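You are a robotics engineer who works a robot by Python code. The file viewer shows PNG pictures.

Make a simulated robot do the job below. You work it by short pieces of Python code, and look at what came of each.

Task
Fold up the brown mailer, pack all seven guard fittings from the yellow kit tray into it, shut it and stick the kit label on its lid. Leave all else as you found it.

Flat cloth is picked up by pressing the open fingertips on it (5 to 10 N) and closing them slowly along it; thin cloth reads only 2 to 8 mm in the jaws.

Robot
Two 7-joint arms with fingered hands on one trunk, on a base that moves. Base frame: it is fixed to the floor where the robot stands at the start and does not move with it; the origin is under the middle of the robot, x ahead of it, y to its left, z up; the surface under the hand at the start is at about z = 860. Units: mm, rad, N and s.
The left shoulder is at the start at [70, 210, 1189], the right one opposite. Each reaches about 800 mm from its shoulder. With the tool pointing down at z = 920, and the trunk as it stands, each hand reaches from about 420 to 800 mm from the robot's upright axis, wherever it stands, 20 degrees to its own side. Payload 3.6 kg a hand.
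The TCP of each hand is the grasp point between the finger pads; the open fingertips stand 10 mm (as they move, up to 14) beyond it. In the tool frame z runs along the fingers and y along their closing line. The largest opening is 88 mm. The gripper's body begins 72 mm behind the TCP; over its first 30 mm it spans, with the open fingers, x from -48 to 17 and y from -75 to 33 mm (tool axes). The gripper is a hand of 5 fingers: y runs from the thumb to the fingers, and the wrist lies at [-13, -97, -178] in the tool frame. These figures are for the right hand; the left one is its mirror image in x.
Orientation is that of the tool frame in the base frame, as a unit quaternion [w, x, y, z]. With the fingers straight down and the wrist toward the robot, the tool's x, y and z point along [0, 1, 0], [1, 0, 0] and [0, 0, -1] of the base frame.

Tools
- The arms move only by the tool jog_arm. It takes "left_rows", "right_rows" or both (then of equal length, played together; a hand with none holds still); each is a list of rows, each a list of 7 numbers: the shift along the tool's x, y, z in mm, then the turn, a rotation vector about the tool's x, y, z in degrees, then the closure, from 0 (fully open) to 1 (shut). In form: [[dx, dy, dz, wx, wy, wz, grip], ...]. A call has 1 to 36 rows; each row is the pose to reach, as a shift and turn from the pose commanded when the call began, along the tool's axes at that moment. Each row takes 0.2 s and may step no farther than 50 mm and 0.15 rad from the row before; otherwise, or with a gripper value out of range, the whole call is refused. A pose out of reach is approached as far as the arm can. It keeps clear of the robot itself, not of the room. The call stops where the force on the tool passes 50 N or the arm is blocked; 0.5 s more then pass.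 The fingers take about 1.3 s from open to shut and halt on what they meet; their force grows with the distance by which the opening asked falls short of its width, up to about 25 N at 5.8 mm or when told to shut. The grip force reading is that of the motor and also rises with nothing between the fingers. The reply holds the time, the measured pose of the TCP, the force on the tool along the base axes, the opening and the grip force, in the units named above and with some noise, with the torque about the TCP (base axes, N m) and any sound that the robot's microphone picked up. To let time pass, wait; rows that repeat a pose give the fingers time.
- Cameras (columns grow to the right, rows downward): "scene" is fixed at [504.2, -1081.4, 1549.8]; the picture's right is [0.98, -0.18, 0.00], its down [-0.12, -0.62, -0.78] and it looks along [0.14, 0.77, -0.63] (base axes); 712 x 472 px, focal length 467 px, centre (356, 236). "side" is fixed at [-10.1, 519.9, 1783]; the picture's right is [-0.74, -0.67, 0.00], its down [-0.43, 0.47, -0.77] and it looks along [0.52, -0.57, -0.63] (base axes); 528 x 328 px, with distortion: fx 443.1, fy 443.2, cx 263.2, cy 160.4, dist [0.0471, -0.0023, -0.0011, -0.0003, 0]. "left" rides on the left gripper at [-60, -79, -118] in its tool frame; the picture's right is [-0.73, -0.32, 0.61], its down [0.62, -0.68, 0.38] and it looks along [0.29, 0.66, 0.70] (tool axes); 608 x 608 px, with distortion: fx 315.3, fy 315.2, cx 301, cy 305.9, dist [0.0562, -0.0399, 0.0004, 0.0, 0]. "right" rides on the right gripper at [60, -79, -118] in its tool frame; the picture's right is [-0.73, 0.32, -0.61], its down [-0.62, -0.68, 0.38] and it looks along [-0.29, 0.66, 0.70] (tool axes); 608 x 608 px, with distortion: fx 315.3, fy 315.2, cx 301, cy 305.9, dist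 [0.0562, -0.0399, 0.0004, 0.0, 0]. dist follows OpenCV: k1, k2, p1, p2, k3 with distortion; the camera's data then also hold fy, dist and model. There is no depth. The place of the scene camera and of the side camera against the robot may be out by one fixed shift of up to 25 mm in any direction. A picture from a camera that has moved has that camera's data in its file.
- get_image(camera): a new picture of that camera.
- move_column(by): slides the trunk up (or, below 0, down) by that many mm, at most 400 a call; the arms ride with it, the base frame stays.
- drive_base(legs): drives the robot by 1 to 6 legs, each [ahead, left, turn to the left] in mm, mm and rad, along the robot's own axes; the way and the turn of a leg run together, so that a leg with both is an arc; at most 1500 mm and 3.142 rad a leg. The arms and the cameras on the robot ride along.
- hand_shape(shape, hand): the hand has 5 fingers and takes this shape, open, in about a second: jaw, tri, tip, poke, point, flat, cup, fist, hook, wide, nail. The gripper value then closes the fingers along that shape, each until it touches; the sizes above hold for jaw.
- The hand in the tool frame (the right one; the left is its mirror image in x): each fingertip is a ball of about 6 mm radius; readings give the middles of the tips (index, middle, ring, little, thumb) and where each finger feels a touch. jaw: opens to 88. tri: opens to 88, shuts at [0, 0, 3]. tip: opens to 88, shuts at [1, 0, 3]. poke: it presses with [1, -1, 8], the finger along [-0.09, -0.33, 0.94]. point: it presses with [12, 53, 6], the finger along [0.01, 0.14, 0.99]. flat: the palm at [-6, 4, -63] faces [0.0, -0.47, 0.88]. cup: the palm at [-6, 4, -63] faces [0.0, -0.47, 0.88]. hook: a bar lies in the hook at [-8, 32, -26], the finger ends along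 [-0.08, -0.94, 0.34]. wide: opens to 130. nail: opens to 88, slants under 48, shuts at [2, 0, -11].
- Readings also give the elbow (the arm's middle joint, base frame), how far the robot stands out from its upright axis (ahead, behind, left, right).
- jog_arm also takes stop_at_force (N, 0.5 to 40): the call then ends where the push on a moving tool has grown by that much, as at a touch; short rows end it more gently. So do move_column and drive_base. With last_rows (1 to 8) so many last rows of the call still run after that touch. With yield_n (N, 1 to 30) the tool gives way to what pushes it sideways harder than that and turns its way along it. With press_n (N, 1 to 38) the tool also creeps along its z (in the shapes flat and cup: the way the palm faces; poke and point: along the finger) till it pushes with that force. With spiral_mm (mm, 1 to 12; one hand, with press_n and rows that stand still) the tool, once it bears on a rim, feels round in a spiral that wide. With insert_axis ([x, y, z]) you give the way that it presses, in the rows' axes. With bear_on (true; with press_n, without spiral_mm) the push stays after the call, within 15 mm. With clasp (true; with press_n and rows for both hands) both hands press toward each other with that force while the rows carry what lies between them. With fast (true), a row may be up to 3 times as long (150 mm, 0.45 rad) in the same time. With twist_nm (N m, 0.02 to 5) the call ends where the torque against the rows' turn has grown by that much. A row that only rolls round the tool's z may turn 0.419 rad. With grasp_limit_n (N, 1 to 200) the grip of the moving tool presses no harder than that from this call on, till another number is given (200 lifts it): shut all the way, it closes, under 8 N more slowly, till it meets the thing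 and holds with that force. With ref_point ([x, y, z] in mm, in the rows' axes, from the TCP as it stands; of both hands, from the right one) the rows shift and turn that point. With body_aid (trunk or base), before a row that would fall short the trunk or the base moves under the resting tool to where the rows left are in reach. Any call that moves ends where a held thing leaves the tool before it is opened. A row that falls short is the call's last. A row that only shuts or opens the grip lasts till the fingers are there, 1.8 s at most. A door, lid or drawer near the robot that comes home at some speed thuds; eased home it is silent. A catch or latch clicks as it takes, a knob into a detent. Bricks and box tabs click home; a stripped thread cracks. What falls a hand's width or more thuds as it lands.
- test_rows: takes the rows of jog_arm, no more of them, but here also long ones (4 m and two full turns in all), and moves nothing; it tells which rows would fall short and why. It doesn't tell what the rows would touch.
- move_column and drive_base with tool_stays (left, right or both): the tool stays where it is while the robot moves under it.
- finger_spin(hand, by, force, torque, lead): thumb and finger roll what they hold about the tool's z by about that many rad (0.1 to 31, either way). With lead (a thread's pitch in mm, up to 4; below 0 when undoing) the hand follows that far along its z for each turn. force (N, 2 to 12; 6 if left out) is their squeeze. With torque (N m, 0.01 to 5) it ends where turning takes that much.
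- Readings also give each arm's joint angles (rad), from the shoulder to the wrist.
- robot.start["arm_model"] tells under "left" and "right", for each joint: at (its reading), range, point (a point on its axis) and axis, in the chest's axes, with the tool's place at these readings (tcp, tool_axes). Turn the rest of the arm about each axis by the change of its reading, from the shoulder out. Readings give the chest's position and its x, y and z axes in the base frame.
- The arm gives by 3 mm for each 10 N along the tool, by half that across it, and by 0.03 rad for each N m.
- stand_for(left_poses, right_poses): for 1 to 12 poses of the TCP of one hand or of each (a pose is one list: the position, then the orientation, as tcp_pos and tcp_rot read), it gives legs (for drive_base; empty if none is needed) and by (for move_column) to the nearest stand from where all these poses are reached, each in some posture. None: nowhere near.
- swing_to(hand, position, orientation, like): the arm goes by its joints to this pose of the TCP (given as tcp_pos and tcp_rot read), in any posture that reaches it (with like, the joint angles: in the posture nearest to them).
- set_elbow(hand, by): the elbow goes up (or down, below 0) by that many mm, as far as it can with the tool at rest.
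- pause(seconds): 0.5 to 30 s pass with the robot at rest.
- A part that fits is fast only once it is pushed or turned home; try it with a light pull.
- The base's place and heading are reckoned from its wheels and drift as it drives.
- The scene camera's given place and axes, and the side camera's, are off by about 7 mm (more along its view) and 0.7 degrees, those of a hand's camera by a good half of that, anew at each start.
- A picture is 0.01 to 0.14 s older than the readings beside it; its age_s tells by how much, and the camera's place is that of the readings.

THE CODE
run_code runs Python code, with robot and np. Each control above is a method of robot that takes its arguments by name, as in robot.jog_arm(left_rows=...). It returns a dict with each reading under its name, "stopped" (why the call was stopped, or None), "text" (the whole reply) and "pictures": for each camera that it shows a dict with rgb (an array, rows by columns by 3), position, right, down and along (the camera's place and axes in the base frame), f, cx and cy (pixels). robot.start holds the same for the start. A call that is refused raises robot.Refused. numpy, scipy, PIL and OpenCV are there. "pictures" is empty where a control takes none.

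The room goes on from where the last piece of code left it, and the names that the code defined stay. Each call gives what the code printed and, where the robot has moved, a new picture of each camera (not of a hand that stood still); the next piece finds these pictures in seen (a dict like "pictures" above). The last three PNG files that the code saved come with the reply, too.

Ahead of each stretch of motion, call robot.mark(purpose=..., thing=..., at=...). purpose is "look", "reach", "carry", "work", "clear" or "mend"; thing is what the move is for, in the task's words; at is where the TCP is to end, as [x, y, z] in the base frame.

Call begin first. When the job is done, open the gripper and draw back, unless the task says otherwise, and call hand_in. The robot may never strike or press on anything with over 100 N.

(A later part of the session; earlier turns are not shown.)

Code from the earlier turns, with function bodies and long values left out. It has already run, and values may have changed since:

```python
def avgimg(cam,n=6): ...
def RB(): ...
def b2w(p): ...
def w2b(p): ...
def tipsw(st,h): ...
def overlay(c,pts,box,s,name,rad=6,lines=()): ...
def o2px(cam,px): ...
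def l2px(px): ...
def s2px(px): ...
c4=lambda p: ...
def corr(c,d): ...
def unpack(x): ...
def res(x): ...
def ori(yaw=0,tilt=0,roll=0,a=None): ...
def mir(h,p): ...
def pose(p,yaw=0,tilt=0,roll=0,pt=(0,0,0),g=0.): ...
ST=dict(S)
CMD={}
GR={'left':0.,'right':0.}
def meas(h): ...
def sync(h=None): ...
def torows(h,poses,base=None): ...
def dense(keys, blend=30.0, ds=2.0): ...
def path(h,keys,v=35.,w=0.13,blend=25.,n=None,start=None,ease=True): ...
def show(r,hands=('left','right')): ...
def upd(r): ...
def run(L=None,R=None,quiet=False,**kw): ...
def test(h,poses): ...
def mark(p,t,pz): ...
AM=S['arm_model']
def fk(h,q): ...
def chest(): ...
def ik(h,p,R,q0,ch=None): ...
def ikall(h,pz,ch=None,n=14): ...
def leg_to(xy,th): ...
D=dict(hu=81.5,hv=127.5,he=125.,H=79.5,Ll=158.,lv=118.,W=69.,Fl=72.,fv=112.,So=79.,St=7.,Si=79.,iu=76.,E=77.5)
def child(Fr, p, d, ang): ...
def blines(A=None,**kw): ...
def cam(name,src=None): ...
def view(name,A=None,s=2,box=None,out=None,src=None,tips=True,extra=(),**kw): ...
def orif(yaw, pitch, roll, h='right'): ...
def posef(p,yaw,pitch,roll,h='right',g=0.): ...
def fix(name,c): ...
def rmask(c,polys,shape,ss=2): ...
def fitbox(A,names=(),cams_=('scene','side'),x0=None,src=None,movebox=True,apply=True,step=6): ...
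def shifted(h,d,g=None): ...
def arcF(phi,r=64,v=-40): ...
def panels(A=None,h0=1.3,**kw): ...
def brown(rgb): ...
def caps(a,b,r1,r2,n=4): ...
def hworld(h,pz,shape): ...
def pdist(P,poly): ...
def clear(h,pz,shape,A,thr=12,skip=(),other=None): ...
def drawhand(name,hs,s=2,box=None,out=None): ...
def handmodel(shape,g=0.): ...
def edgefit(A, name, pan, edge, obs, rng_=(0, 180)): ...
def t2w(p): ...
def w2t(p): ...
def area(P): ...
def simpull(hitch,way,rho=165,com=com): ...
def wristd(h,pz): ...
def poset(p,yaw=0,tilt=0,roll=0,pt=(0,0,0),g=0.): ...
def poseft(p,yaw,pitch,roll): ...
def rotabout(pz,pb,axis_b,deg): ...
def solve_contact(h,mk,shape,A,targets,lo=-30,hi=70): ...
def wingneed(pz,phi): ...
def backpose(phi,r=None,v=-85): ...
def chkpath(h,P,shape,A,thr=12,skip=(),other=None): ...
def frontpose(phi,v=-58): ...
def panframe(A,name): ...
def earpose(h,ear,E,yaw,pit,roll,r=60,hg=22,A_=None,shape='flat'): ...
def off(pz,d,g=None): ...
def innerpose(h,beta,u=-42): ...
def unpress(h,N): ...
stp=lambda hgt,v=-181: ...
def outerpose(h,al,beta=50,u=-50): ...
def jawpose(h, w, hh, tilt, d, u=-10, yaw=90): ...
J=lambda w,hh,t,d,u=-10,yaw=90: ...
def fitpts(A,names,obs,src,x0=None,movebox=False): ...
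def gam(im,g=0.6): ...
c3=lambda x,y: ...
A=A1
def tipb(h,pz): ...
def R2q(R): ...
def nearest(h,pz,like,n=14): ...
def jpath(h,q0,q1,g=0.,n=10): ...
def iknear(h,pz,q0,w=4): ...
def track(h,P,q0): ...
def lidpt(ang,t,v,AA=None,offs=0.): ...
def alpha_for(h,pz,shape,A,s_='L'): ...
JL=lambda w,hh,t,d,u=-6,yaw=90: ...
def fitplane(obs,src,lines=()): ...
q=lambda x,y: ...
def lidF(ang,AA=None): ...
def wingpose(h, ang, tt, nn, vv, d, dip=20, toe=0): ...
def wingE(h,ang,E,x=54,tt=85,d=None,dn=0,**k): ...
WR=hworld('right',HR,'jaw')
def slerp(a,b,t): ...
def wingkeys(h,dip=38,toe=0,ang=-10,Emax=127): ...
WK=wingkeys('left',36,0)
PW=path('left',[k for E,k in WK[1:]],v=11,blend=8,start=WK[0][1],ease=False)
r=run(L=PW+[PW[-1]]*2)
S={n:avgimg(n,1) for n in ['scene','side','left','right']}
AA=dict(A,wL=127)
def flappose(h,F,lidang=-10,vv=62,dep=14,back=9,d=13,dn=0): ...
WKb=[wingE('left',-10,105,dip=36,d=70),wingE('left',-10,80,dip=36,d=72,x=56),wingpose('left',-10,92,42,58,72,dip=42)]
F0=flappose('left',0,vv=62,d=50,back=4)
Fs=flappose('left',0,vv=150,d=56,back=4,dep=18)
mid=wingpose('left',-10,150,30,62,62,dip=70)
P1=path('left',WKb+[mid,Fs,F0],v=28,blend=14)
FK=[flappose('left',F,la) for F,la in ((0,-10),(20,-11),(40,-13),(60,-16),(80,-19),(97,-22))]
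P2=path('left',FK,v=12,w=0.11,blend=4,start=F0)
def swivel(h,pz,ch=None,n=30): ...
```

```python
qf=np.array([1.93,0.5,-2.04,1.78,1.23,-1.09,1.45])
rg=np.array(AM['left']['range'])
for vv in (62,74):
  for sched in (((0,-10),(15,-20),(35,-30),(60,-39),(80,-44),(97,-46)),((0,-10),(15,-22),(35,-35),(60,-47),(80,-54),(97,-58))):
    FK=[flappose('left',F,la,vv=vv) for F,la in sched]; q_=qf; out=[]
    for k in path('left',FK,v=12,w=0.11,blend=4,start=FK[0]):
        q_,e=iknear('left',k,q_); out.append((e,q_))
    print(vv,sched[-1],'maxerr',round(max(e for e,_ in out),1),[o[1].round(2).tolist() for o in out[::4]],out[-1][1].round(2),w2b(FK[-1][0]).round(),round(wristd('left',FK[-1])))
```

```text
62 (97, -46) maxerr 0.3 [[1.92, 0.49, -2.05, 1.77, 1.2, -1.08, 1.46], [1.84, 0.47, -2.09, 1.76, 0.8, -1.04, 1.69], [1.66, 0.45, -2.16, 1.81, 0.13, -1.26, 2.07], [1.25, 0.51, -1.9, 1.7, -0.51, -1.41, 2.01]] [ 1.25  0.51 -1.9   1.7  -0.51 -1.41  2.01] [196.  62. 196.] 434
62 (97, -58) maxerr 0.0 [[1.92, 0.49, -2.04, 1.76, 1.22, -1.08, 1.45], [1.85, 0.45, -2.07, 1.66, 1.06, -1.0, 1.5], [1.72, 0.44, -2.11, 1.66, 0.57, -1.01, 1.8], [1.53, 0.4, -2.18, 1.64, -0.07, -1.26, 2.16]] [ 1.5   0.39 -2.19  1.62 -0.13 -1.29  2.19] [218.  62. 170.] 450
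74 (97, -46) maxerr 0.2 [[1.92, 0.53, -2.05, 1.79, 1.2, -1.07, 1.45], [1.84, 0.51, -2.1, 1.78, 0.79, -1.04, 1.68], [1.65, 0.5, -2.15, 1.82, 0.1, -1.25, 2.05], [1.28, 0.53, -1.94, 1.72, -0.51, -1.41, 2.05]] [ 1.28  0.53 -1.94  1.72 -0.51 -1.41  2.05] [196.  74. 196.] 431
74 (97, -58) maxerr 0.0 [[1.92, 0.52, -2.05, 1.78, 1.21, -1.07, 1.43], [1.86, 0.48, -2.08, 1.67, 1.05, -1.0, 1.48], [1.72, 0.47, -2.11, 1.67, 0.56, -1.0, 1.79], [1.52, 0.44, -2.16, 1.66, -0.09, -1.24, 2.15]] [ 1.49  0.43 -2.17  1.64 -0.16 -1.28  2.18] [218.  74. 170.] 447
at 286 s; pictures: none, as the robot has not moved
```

```python
Wout=wingpose('left',-10,100,55,62,72,dip=36)
P1=path('left',[wingE('left',-10,105,dip=36,d=70),wingE('left',-10,80,dip=36,d=72,x=56),wingpose('left',-10,92,46,48,72,dip=36),Wout],v=20,blend=10)
test('left',P1)
qa=track('left',P1,np.array(ST['left_joint angles']))[-1]; print(qa.round(2))
HL=pose([29,-28,10],-85,0,0,g=1.)
print(clear('left',HL,'jaw',A,thr=12,skip=('base','table'))[:5],[clear('left',HL,'jaw',dict(A,lid=a),thr=1,skip=('base','table'))[:2] for a in (0,5,10)])
print(swivel('left',HL,n=12))
for pos,yaw,tilt in (((-25,120,190),-40,0),((-35,130,180),-50,10),((-30,140,180),-20,10)):
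    Lp=pose(pos,yaw,tilt,0,g=.3); qb,e=iknear('left',Lp,np.array([1.5,0.8,-1.9,2.0,1.6,-0.5,0.2]))
    JP=jpath('left',qa,qb,g=.3); T=np.array([w2b(p[0]) for p in JP])
    print(yaw,qb.round(2),round(e,1),np.linalg.norm(np.diff(T,axis=0),axis=1).sum().round(),T[::2].round().tolist(),min([clear('left',p,'jaw',A,thr=60,other=WR)[:1] or [(60,)] for p in JP]))
```

```text
every row is in reach
left fingertips at the last pose, as now bent (base frame): [[540.0, 50.0, 1038.0], [536.0, 58.0, 1027.0], [532.0, 68.0, 1018.0], [530.0, 83.0, 1013.0], [486.0, 44.0, 1049.0]]
[ 1.9   1.04 -2.5   1.8   0.06  0.18  2.78]
[(5, 'palm', 'back'), (6, 'little', 'back'), (8, 'palm', 'lid'), (10, 'little', 'lid')] [[], [(-1, 'wrist', 'lid')], [(-10, 'wrist', 'lid')]]
[([0.9, 0.44, -1.43, 1.46, 1.32, -0.78, -0.57], 0.63, 264), ([1.2, 0.42, -1.87, 1.46, -1.56, 0.5, 2.63], 0.37, 326), ([1.6, 0.13, -2.57, 1.47, -2.65, -0.14, -2.04], 0.0, 425)]
-40 [ 1.5   1.1  -1.79  2.39  0.86 -0.93  0.85] 0.3 168.0 [[92.0, 181.0, 183.0], [91.0, 148.0, 190.0], [80.0, 126.0, 193.0], [56.0, 114.0, 192.0], [20.0, 112.0, 190.0], [-25.0, 120.0, 190.0]] [(-8, 'middle', 'wL')]
-50 [ 1.36  1.27 -1.77  2.41  0.78 -0.62  0.62] 0.3 155.0 [[92.0, 181.0, 183.0], [76.0, 151.0, 183.0], [57.0, 133.0, 182.0], [33.0, 125.0, 180.0], [2.0, 124.0, 179.0], [-35.0, 130.0, 180.0]] [(-8, 'middle', 'wL')]
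-20 [ 1.25  1.16 -1.7   2.51  0.36 -1.12  1.32] 6.0 160.0 [[92.0, 181.0, 183.0], [80.0, 146.0, 175.0], [62.0, 125.0, 171.0], [39.0, 117.0, 170.0], [9.0, 122.0, 172.0], [-25.0, 140.0, 178.0]] [(-10, 'palm', 'wL')]
at 286 s; pictures: scene, side
```

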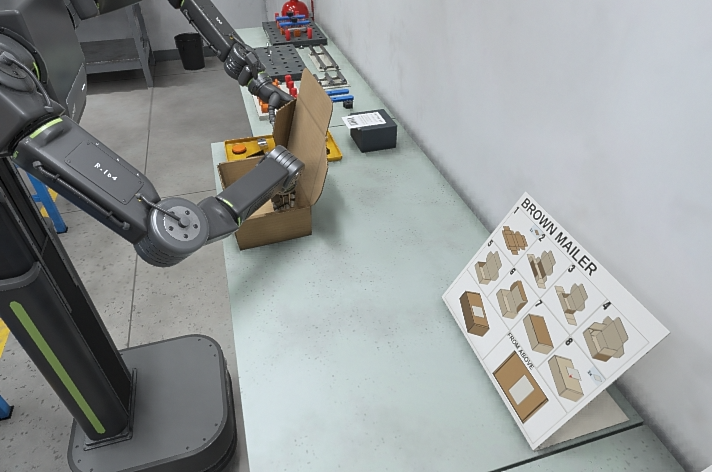

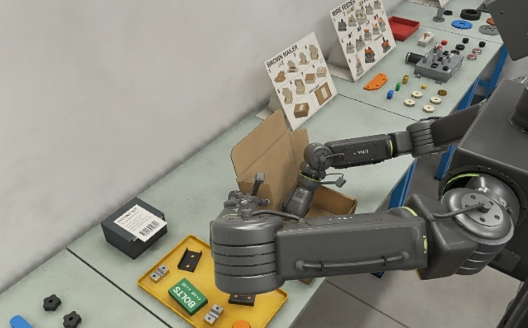

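```python
Wout=wingpose('left',-10,105,70,72,72,dip=40); Wout2=wingpose('left',-10,92,125,66,60,dip=46,toe=-8)
P1=path('left',[wingE('left',-10,105,dip=36,d=70),wingE('left',-10,80,dip=36,d=72,x=56),wingpose('left',-10,92,46,52,72,dip=36),Wout,Wout2],v=22,blend=10)
chkpath('left',P1[3:],'jaw',A,thr=8); test('left',P1)
mark('clear','mailer lid left wing',Wout2); r=run(L=P1)
S={n:avgimg(n,2) for n in ['scene','side','left','right']}
A1=fitbox(A,['lid','wL'],src=S,movebox=False,step=5)
view('left',A1,1.5,src=S,out='c.png'); view('scene',A1,4,box=(170,50,370,280),src=S,out='a.png')
qa=np.array(ST['left_joint angles'])
for pos,yaw,tilt in (((-45,115,170),-55,8),((-40,120,165),-65,5)):
    Lp=pose(pos,yaw,tilt,0,g=.3); qb,e=iknear('left',Lp,np.array([1.36,1.2,-1.8,2.3,1.0,-0.55,0.3]))
    JP=jpath('left',qa,qb,g=GR['left']); T=np.array([w2b(p[0]) for p in JP])
    print(yaw,qb.round(2),round(e,1),np.linalg.norm(np.diff(T,axis=0),axis=1).sum().round(),T[::2].round().tolist(),min([clear('left',p,'jaw',A,thr=60,other=WR)[:1] or [(60,)] for p in JP]))
```

```text
left hand would fall short: row 6, 7, 8, 9 (row 6: joint 3, 7 at its end (1 is at the shoulder); short by 19.0 mm and 0.052 rad; another posture of the arm reaches the last pose; with body_aid the robot looks for a place from which the rows are in reach)
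left fingertips at the last pose, as now bent (base frame): [[463.0, 35.0, 1043.0], [459.0, 45.0, 1033.0], [456.0, 57.0, 1026.0], [456.0, 73.0, 1023.0], [411.0, 35.0, 1060.0]]
t 288.1 stopped: None
left tcp [ 85.66 184.27 183.1 ] err [70.11  2.29 -7.16] 10.1 F [0.57 0.41 0.3 ] w 57.0 gf 0.0 elb [-173.  459.  487.] q [ 1.98  1.03 -2.58  1.84 -0.07  0.17  2.9 ]
  > left hand out of reach, approached as far as the arm can: row 6 (row 6: joint 3, 7 at its end (1 is at the shoulder); short by 17.0 mm and 0.052 rad)
  > right_still pressing with: 22
  > right_touch: [[5.6, -8.1, 0.9], [-4.9, -5.6, 1.0], [-19.8, -3.2, 4.0], -, -]
  > left joints allow a turn about the tool's z of: [1.571, 0.0]
fit [-8.43 67.93] box in table frame [-72.89 163.81   0.  ] 2.83 edge -118.1
-55 [ 1.32  1.21 -1.74  2.4   0.83 -0.64  0.53] 0.1 168.0 [[82.0, 183.0, 185.0], [68.0, 146.0, 184.0], [51.0, 123.0, 181.0], [27.0, 112.0, 177.0], [-5.0, 110.0, 172.0], [-45.0, 115.0, 170.0]] [(-9, 'palm', 'wL')]
-65 [ 1.42  1.18 -1.82  2.3   1.18 -0.6   0.12] 0.1 162.0 [[82.0, 183.0, 185.0], [76.0, 152.0, 186.0], [64.0, 134.0, 182.0], [40.0, 125.0, 174.0], [5.0, 121.0, 166.0], [-40.0, 120.0, 165.0]] [(-9, 'index', 'wL')]
at 288 s; pictures: scene, left, side, c.png, a.png
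```

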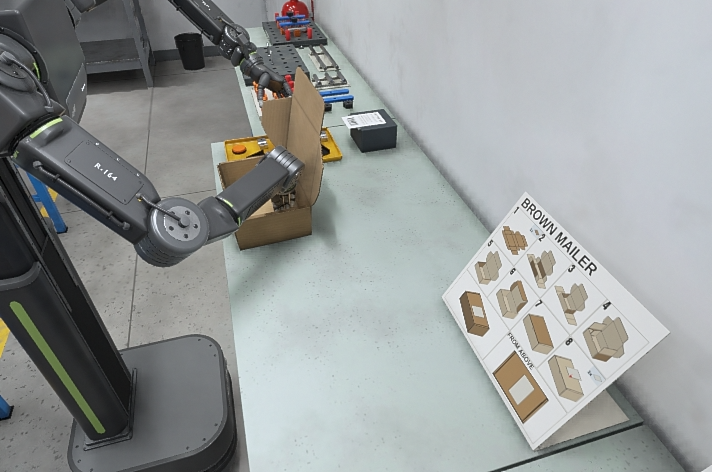

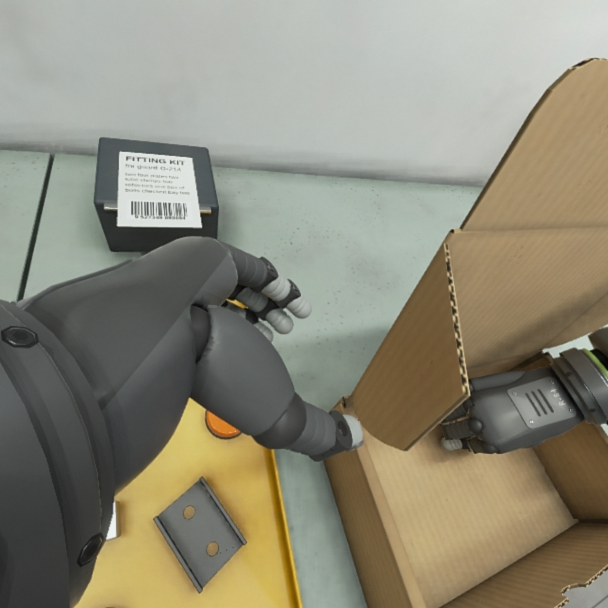

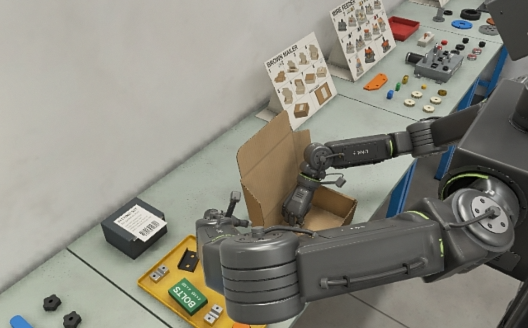

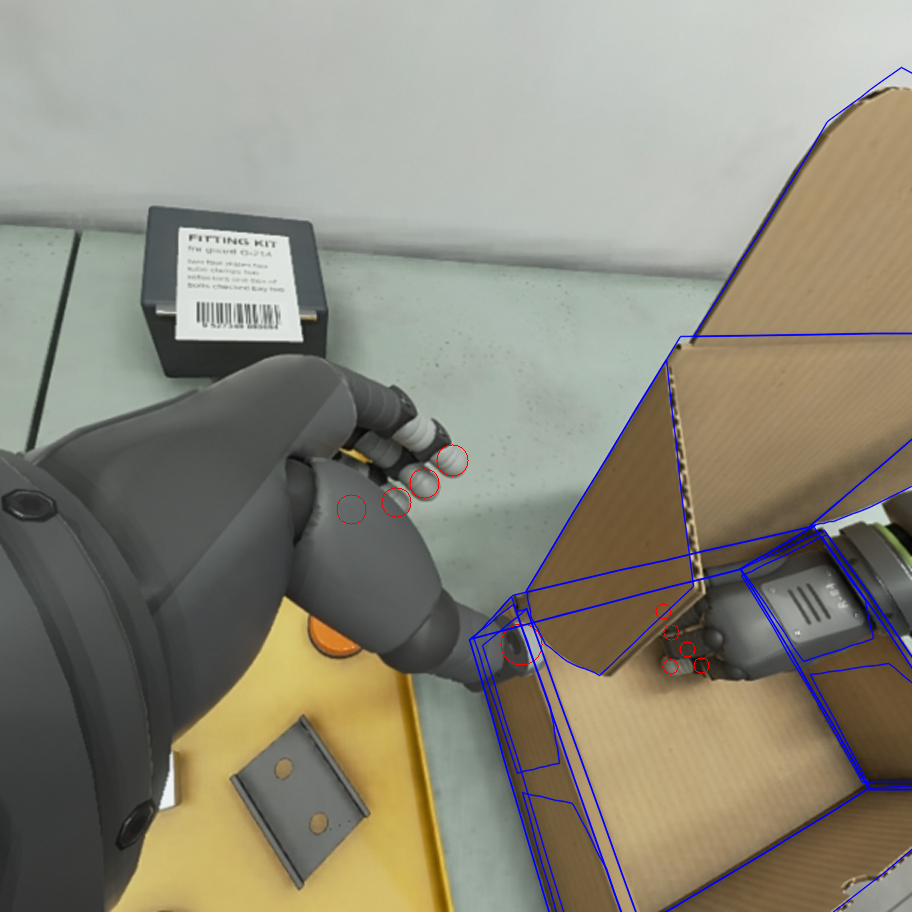

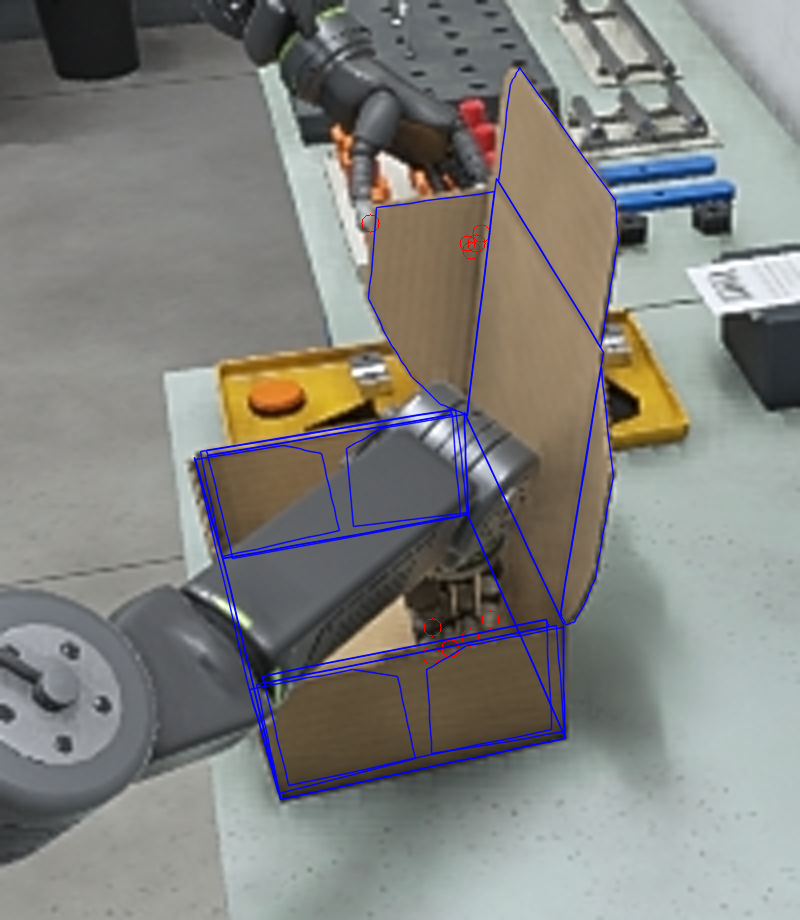

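```python
LAB3={'left':avgimg('left',8)}
A['wL']=68; A['lid']=-8.5
for pos,yaw,tilt in (((-40,175,170),-55,8),((-30,190,170),-65,5),((-20,205,170),-60,5),((-50,200,160),-70,5)):
    Lp=pose(pos,yaw,tilt,0,g=.3); qb,e=iknear('left',Lp,np.array([1.5,1.2,-1.95,2.2,1.2,-0.55,0.3]))
    JP=jpath('left',qa,qb,g=GR['left']); T=np.array([w2b(p[0]) for p in JP])
    print(yaw,qb.round(2),round(e,1),np.linalg.norm(np.diff(T,axis=0),axis=1).sum().round(),T[::2].round().tolist(),min([clear('left',p,'jaw',A,thr=60,other=WR)[:1] or [(60,)] for p in JP]))
```

```text
-55 [ 1.52  1.4  -1.95  2.35  1.13 -0.5   0.17] 0.0 136.0 [[82.0, 183.0, 185.0], [71.0, 165.0, 186.0], [56.0, 160.0, 183.0], [34.0, 162.0, 177.0], [1.0, 169.0, 171.0], [-40.0, 175.0, 170.0]] [(-5, 'index', 'wL')]
-65 [ 1.53  1.37 -1.9   2.23  1.57 -0.58 -0.35] 0.3 135.0 [[82.0, 183.0, 185.0], [84.0, 172.0, 189.0], [77.0, 175.0, 183.0], [55.0, 184.0, 173.0], [17.0, 191.0, 166.0], [-30.0, 190.0, 170.0]] [(12, 'index', 'wL')]
-60 [ 1.54  1.4  -1.91  2.21  1.53 -0.56 -0.28] 0.2 128.0 [[82.0, 183.0, 185.0], [85.0, 175.0, 190.0], [80.0, 181.0, 185.0], [60.0, 193.0, 174.0], [25.0, 202.0, 167.0], [-20.0, 205.0, 170.0]] [(25, 'index', 'wL')]
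-70 [ 1.49  1.42 -1.9   2.24  1.68 -0.59 -0.56] 0.3 155.0 [[82.0, 183.0, 185.0], [82.0, 175.0, 185.0], [72.0, 183.0, 175.0], [44.0, 195.0, 161.0], [1.0, 202.0, 153.0], [-50.0, 200.0, 160.0]] [(26, 'index', 'wL')]
at 288 s; pictures: none, as the robot has not moved
```

```python
def swing(h,pz,like):
    r=robot.swing_to(hand=h,position=[float(x) for x in pz[0]],orientation=R2q(pz[1]),like=[float(x) for x in like]); upd(r); CMD[h]=(pz[0],pz[1]); show(r,[h]); return r
def ok(h,P):
    for i in range(0,1):
        PP=P if len(P)<=36 else P[::-2][::-1]
        t=robot.test_rows(**{h+'_rows':torows(h,PP)})['text']
    g='every row is in reach' in t
    if not g: print(h,t)
    return g
Lp=pose((-50,200,160),-70,5,0,g=.3); qb,e=iknear('left',Lp,np.array([1.49,1.42,-1.9,2.24,1.68,-0.59,-0.56]))
mark('reach','mailer floor',HL); r=swing('left',Lp,qb); GR['left']=0.4
TR1={'left':avgimg('left',8)}
unpress('right',22)
WKR=wingkeys('right',36,0,ang=-8.5); R0_=pose([0,0,0],88)[1]; R1_=WKR[0][1][1]
PR=path('right',[(b2w([26,-23,25]),R0_,1.),(b2w([8,-40,104]),R0_,.9),(b2w([-5,-130,116]),slerp(R0_,R1_,.08),.7),(b2w([15,-218,134]),slerp(R0_,R1_,.35),.45),(b2w([105,-244,155]),slerp(R0_,R1_,.8),.25),off(WKR[0][1],[0,-42,10]),WKR[0][1]],v=35,w=0.145,blend=20)
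HL0=pose([29,-28,18],-85,0,0,g=1.)
PL=path('left',[pose([-35,100,140],-76,3,0,g=.7),pose([0,-8,108],-82,0,0,g=1.),pose([26,-28,45],-85,0,0,g=1.),HL0],v=22,blend=25)
chkpath('right',PR[1:],'jaw',A,thr=6,skip=('base','table')); chkpath('left',PL,'jaw',A,thr=6,skip=('base','table'))
for i,(a,b) in enumerate(zip(PL+[PL[-1]]*20,PR)):
    c=[x for x in clear('right',b,'jaw',A,thr=15,other=hworld('left',a,'jaw')) if 'other' in x[2]]
    if c: print(i,c[:2])
print(len(PL),len(PR),ok('left',PL),ok('right',PR))
```

```text
t 291.6 stopped: None
left tcp [-50.54 201.58 159.8 ] err [-0.54  1.58 -0.2 ] 0.2 F [ 0.48 -0.79 -0.6 ] w 57.0 gf 0.0 elb [-266.  508.  422.] q [ 1.48  1.43 -1.88  2.25  1.68 -0.6  -0.56]
  > right_still pressing with: 22
  > right_touch: [[6.2, -9.9, -0.6], [-5.6, -4.5, 0.9], [-19.8, -2.9, 4.3], -, -]
left 15 [(6, 'palm', 'back'), (6, 'palm', 'lid')]
16 20 True True
at 292 s; pictures: scene, left, side
```

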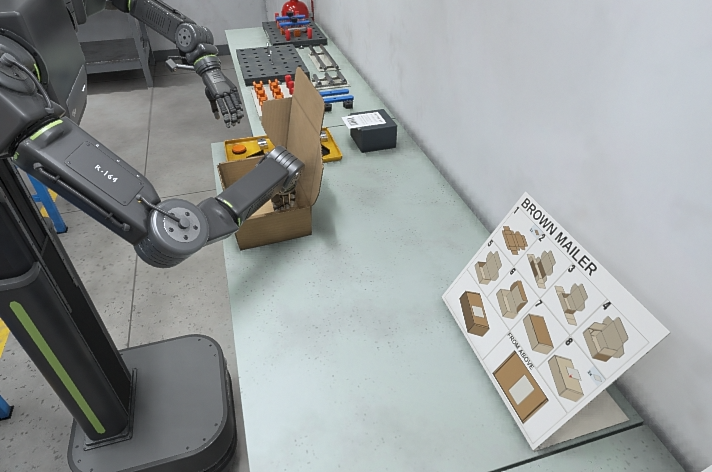

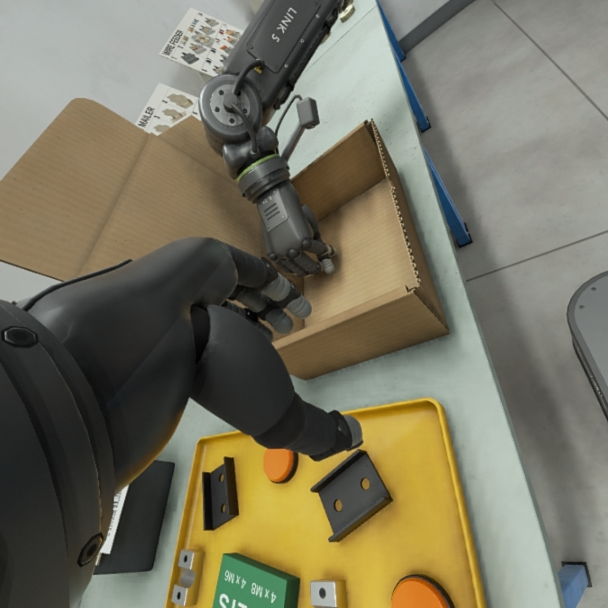

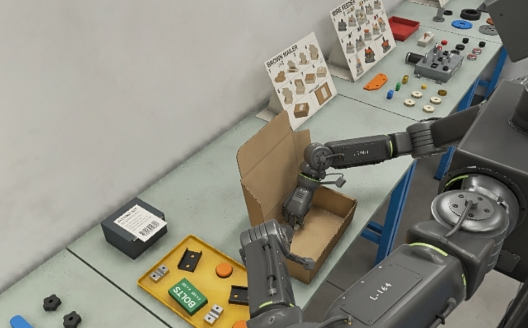

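```python
mark('reach','mailer lid right wing and floor',WKR[0][1])
r=run(L=PL,R=PR)
mark('work','mailer floor',HL)
r=run(L=[pose([29,-28,hh],-85,0,0,g=1.) for hh in (14,12,11,11,11,11)],press_n=20,bear_on=True)
S={n:avgimg(n,2) for n in ['scene','side','right']}
view('scene',A,4,box=(170,50,370,280),src=S,out='a.png'); view('right',A,1.5,src=S,out='c.png')
```

```text
t 297.1 stopped: None
left tcp [ 29.72 -29.08  19.4 ] err [ 0.72 -1.08  1.4 ] 0.2 F [-0.58  0.2   0.4 ] w 0.0 gf 24.7 elb [-80. 310. 328.] q [ 1.19  0.45 -1.83  1.53  1.49 -0.53 -0.42]
right tcp [ 166.09 -175.44  151.7 ] err [ 1.09 -2.32  0.06] 0.4 F [-0.21 -0.67  0.  ] w 67.0 gf 0.1 elb [-144. -418.  419.] q [ 1.54  0.79 -2.12  1.36 -0.2   0.35  2.99]
  > left joints allow a turn about the tool's z of: [1.396, 0.0]
  > right joints allow a turn about the tool's z of: [0.175, -1.047]
t 299.2 stopped: None
left tcp [ 29.46 -31.88   9.9 ] err [0. 0. 0.] 0.0 F [-0.65 -4.56 16.  ] w 0.0 gf 24.4 elb [-82. 307. 319.] q [ 1.17  0.44 -1.82  1.5   1.5  -0.52 -0.46]
  > left_mean force: [-0.03, -1.33, 21.15]
  > left_still pressing with: 20
  > left_touch: [[-3.5, 0.6, 1.8], [6.3, 1.2, 2.9], -, -, -]
  > right_mean force: [0.03, -0.03, 0.07]
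  > left joints allow a turn about the tool's z of: [1.396, 0.0]
at 299 s; pictures: scene, right, left, side, a.png, c.png
```

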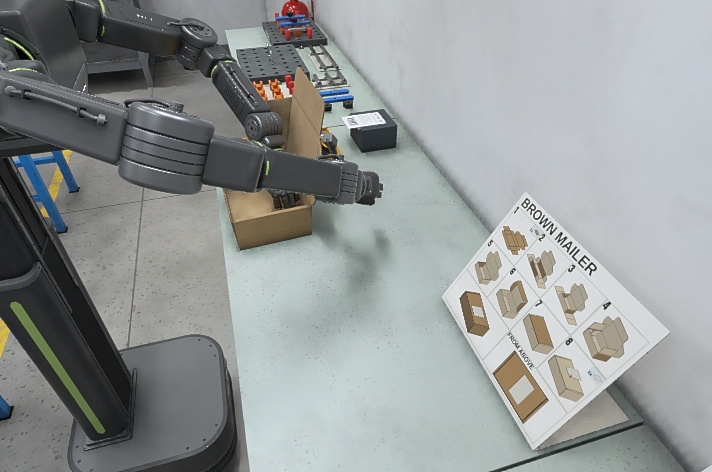

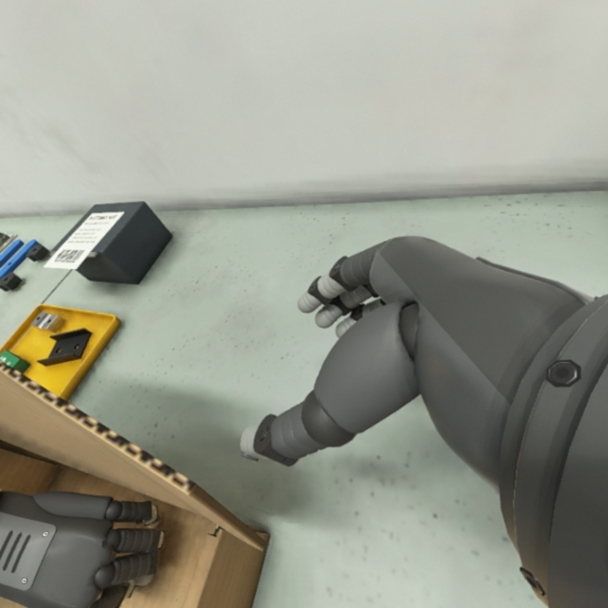

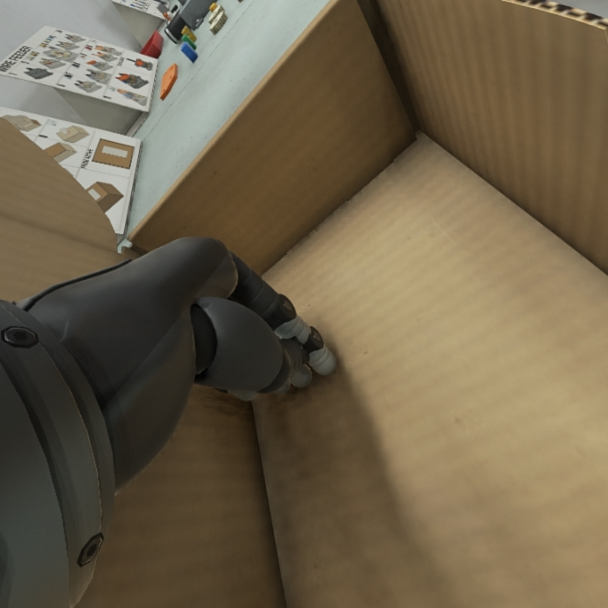

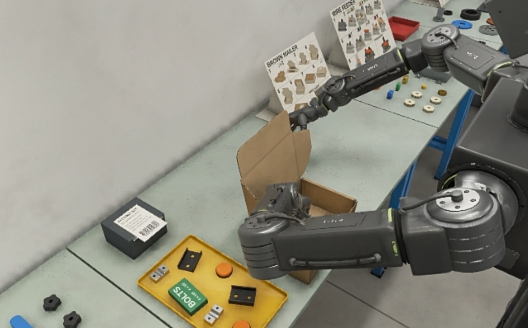

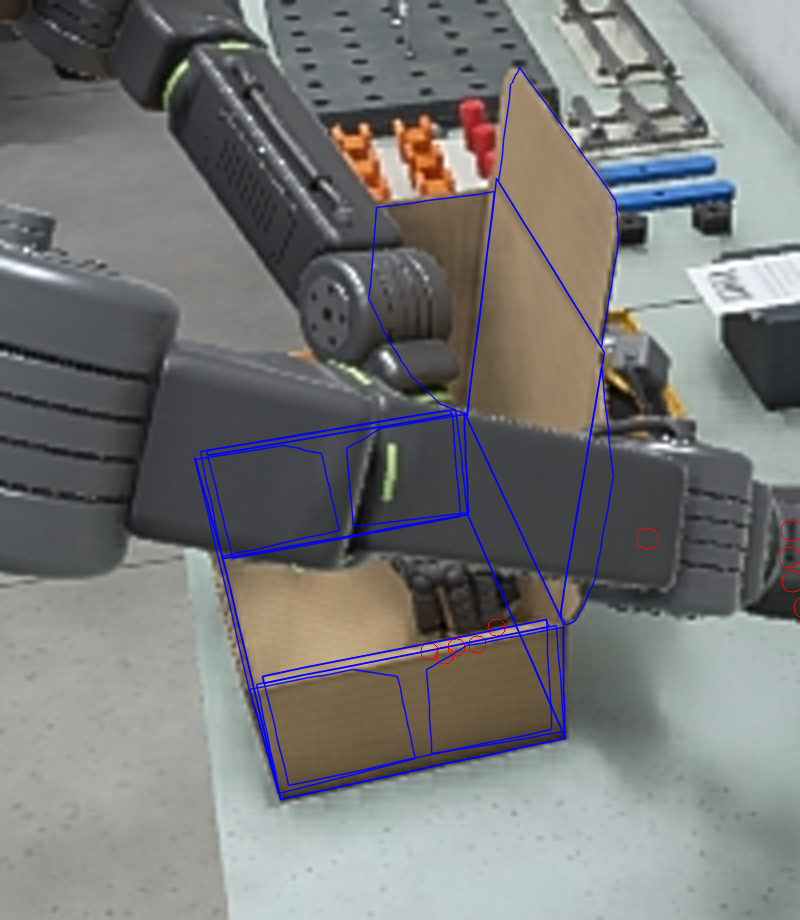

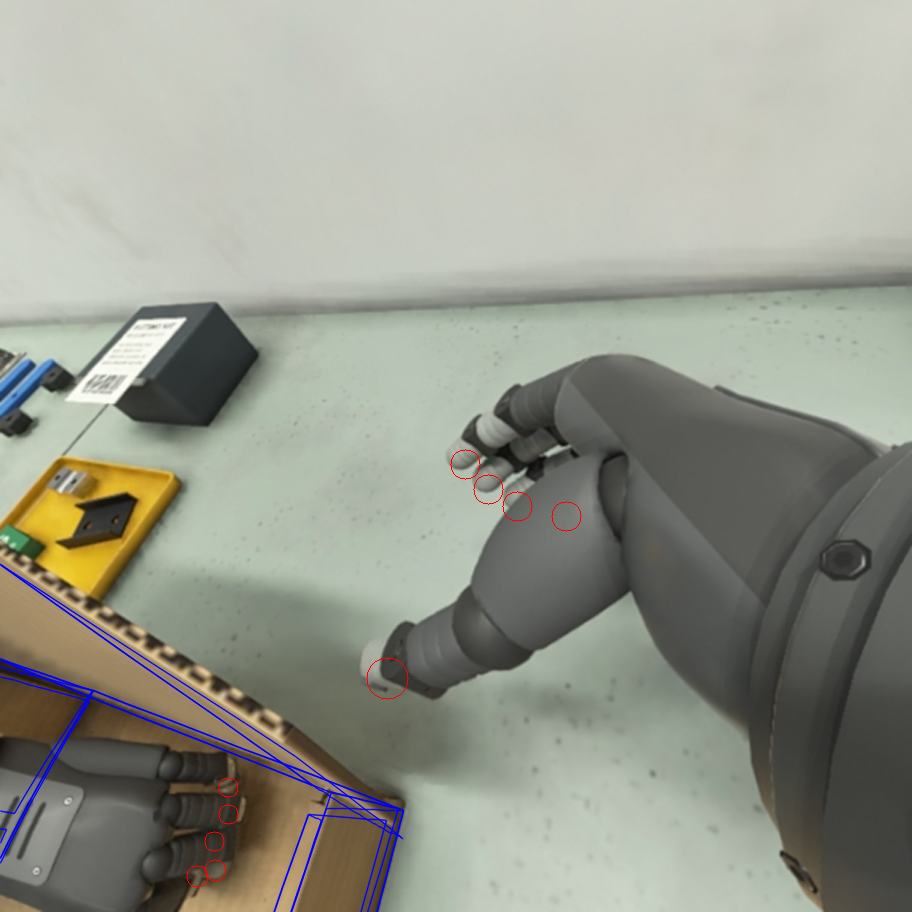

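```python
LAB4={'right':avgimg('right',8)}
WL=hworld('left',(*meas('left'),1.),'jaw')
print([clear('right',k,'jaw',dict(A,wR=E),thr=-4,other=WL)[:2] for E,k in WKR], clear('left',(*meas('left'),1.),'jaw',dict(A,wR=127),thr=15,skip=('base','table','back','lid')))
PW=path('right',[k for E,k in WKR[1:]],v=11,blend=8,start=WKR[0][1],ease=False); PW=PW+[PW[-1]]*2
Wout=wingpose('right',-8.5,98,38,68,72,dip=36)
P1=path('right',[wingE('right',-8.5,105,dip=36,d=70),wingE('right',-8.5,80,dip=36,d=72,x=56),wingpose('right',-8.5,92,46,48,72,dip=36),Wout],v=20,blend=10,start=WKR[-1][1])
if ok('right',PW+P1):
    mark('work','mailer lid right wing',WKR[-1][1]); r=run(R=PW)
    S={n:avgimg(n,1) for n in ['right']}; view('right',dict(A,wR=127),1.5,src=S,out='b.png')
    mark('clear','mailer lid right wing',Wout); r=run(R=P1)
    S={n:avgimg(n,2) for n in ['scene','side','right']}; view('right',dict(A,wR=68),1.5,src=S,out='c.png'); view('side',dict(A,wR=68),4,box=(180,90,400,300),src=S,out='a.png')
```

```text
[[], [], [], [], [], [], []] []
t 304.0 stopped: None
right tcp [ 85.5 -94.8 170.8] err [ 0.37 -2.11  2.19] 0.3 F [-1.36 -0.89  1.4 ] w 43.8 gf 0.1 elb [-146. -423.  456.] q [ 1.71  0.8  -2.29  1.82 -0.02 -0.04  2.9 ]
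  > left_mean force: [-3.21, 1.77, 18.86]
  > left_still pressing with: 20
  > left_touch: [[-4.5, -6.5, 3.2], -, [20.6, -0.1, 5.2], -, -]
  > right_mean force: [-0.08, -1.6, 0.45]
  > right_touch: [-, -, -, -, [4.1, -25.4, 7.0]]
  > right joints allow a turn about the tool's z of: [0.349, -1.745]
  > the left wrist leant on something, up to 4 N
t 305.9 stopped: None
right tcp [ 106.24 -189.32  178.  ] err [ 0.76 -2.2   0.42] 0.3 F [-0.86  0.34 -0.2 ] w 58.6 gf 0.0 elb [-177. -447.  470.] q [ 1.8   0.91 -2.41  1.66  0.16  0.26  2.68]
  > left_still pressing with: 20
  > left_touch: [[-3.5, -7.2, 2.0], -, [20.0, -0.9, 5.1], -, -]
  > right joints allow a turn about the tool's z of: [0.175, -1.396]
at 306 s; pictures: scene, right, side, b.png, c.png, a.png
```

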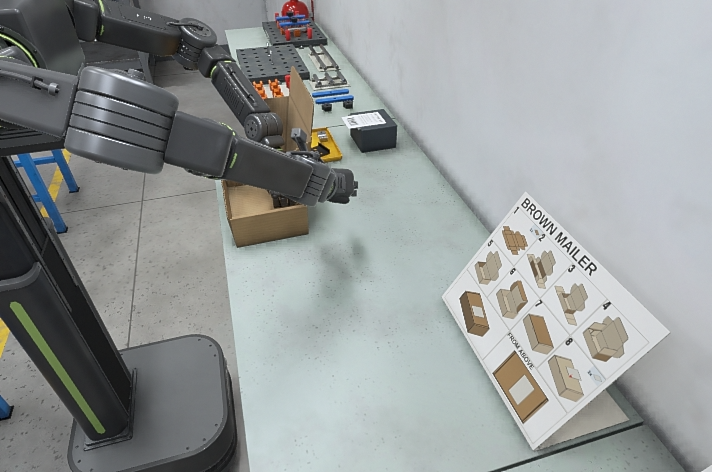

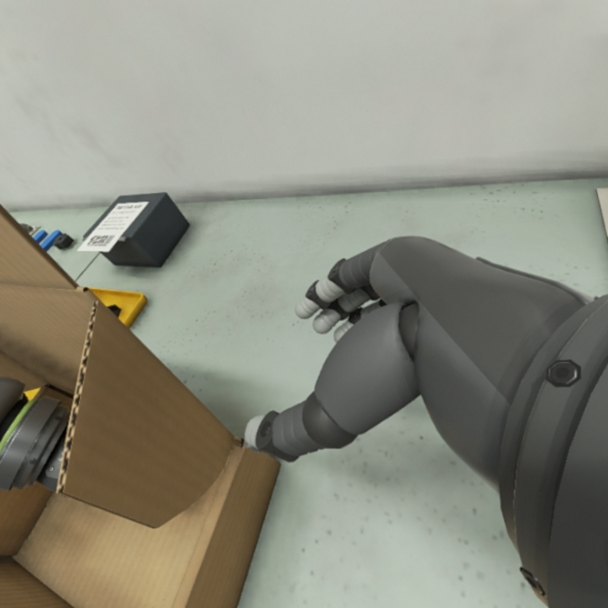

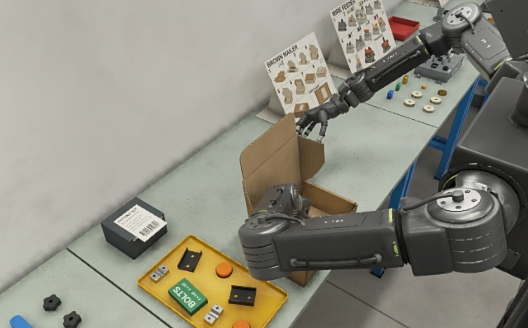

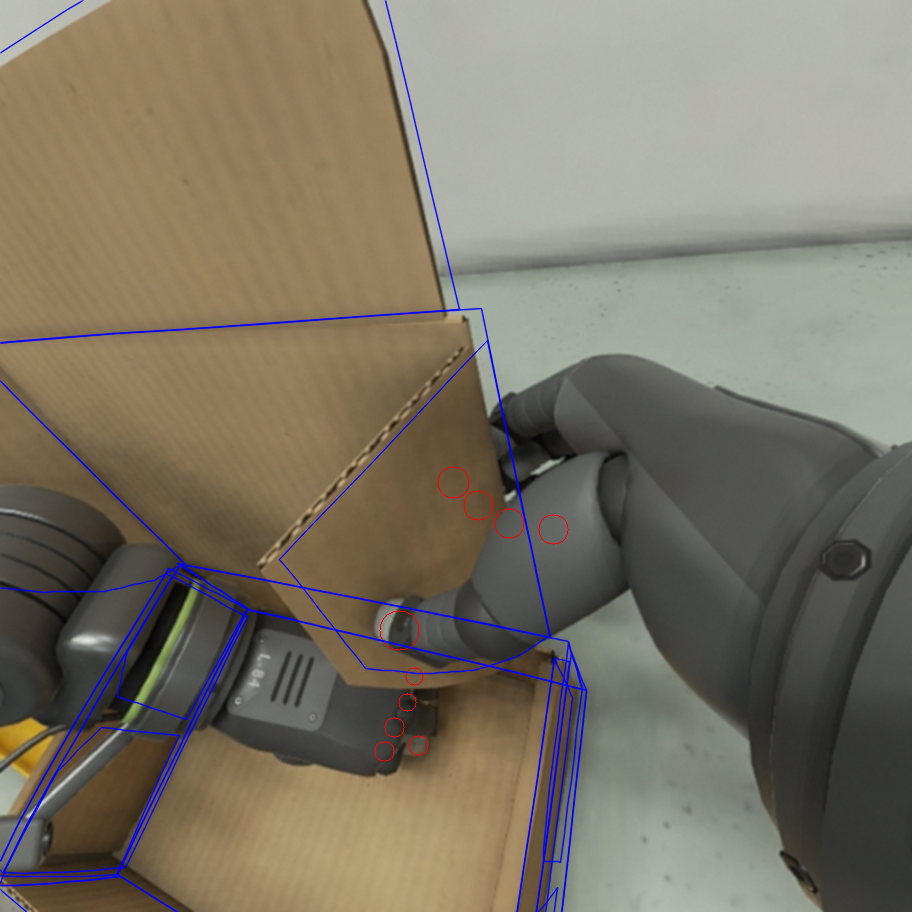

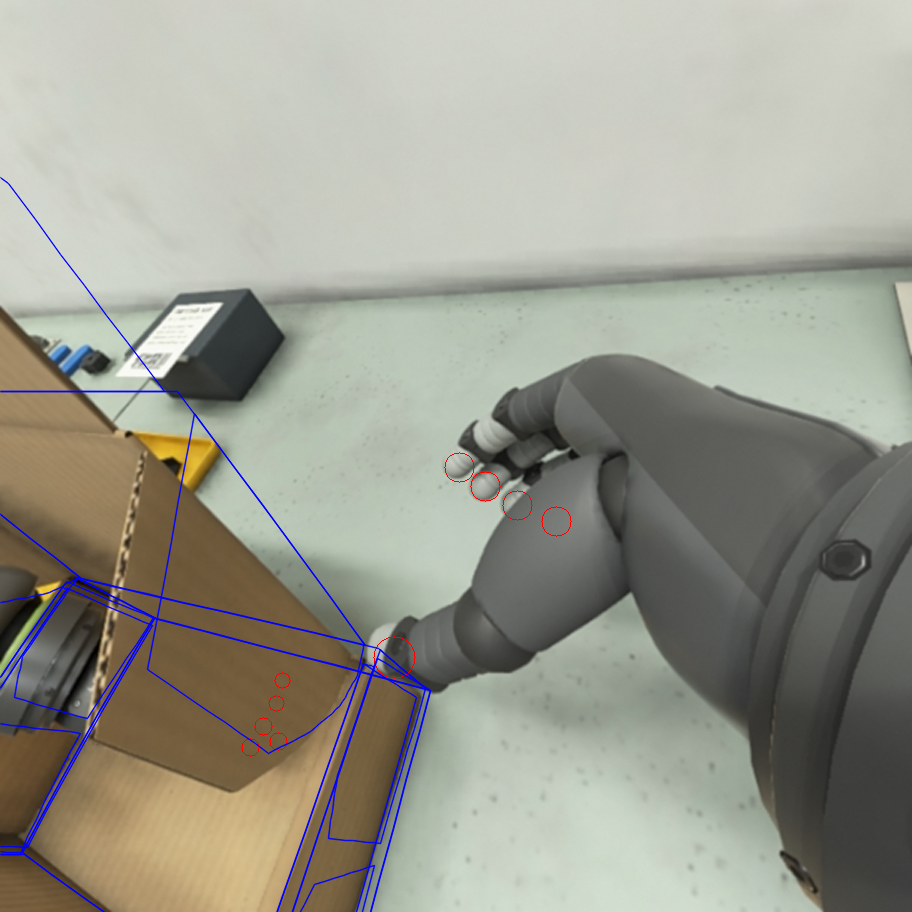

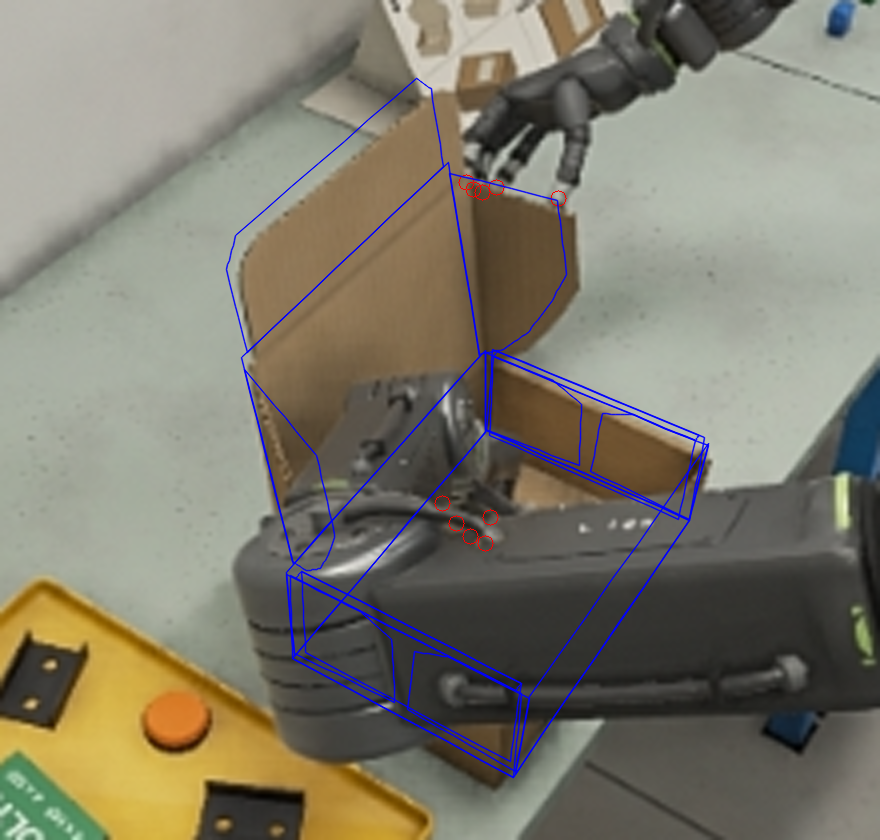

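```python
S={n:avgimg(n,4) for n in ['scene','side','right','left']}
A['wR']=64
A1=fitbox(A,['lid','wR','wL'],src=S,cams_=('scene','side','right'),movebox=True,x0=[-4,3,-10],step=5)
view('right',A1,1.5,src=S,out='c.png'); view('side',A1,4,box=(180,90,400,300),src=S,out='a.png'); view('left',A1,1.5,src=S,out='b.png')
print(ST['left_contact_force'],w2b(meas('left')[0]))
```

```text
fit [-2.33  7.74 -7.38 -4.89 64.4  62.27] box in table frame [-75.6  171.43   0.  ] 0.99 edge -110.3
[-4.1, 1.7, 18.9] [ 31.4  -36.54   7.7 ]
at 306 s; pictures: c.png, a.png, b.png
```

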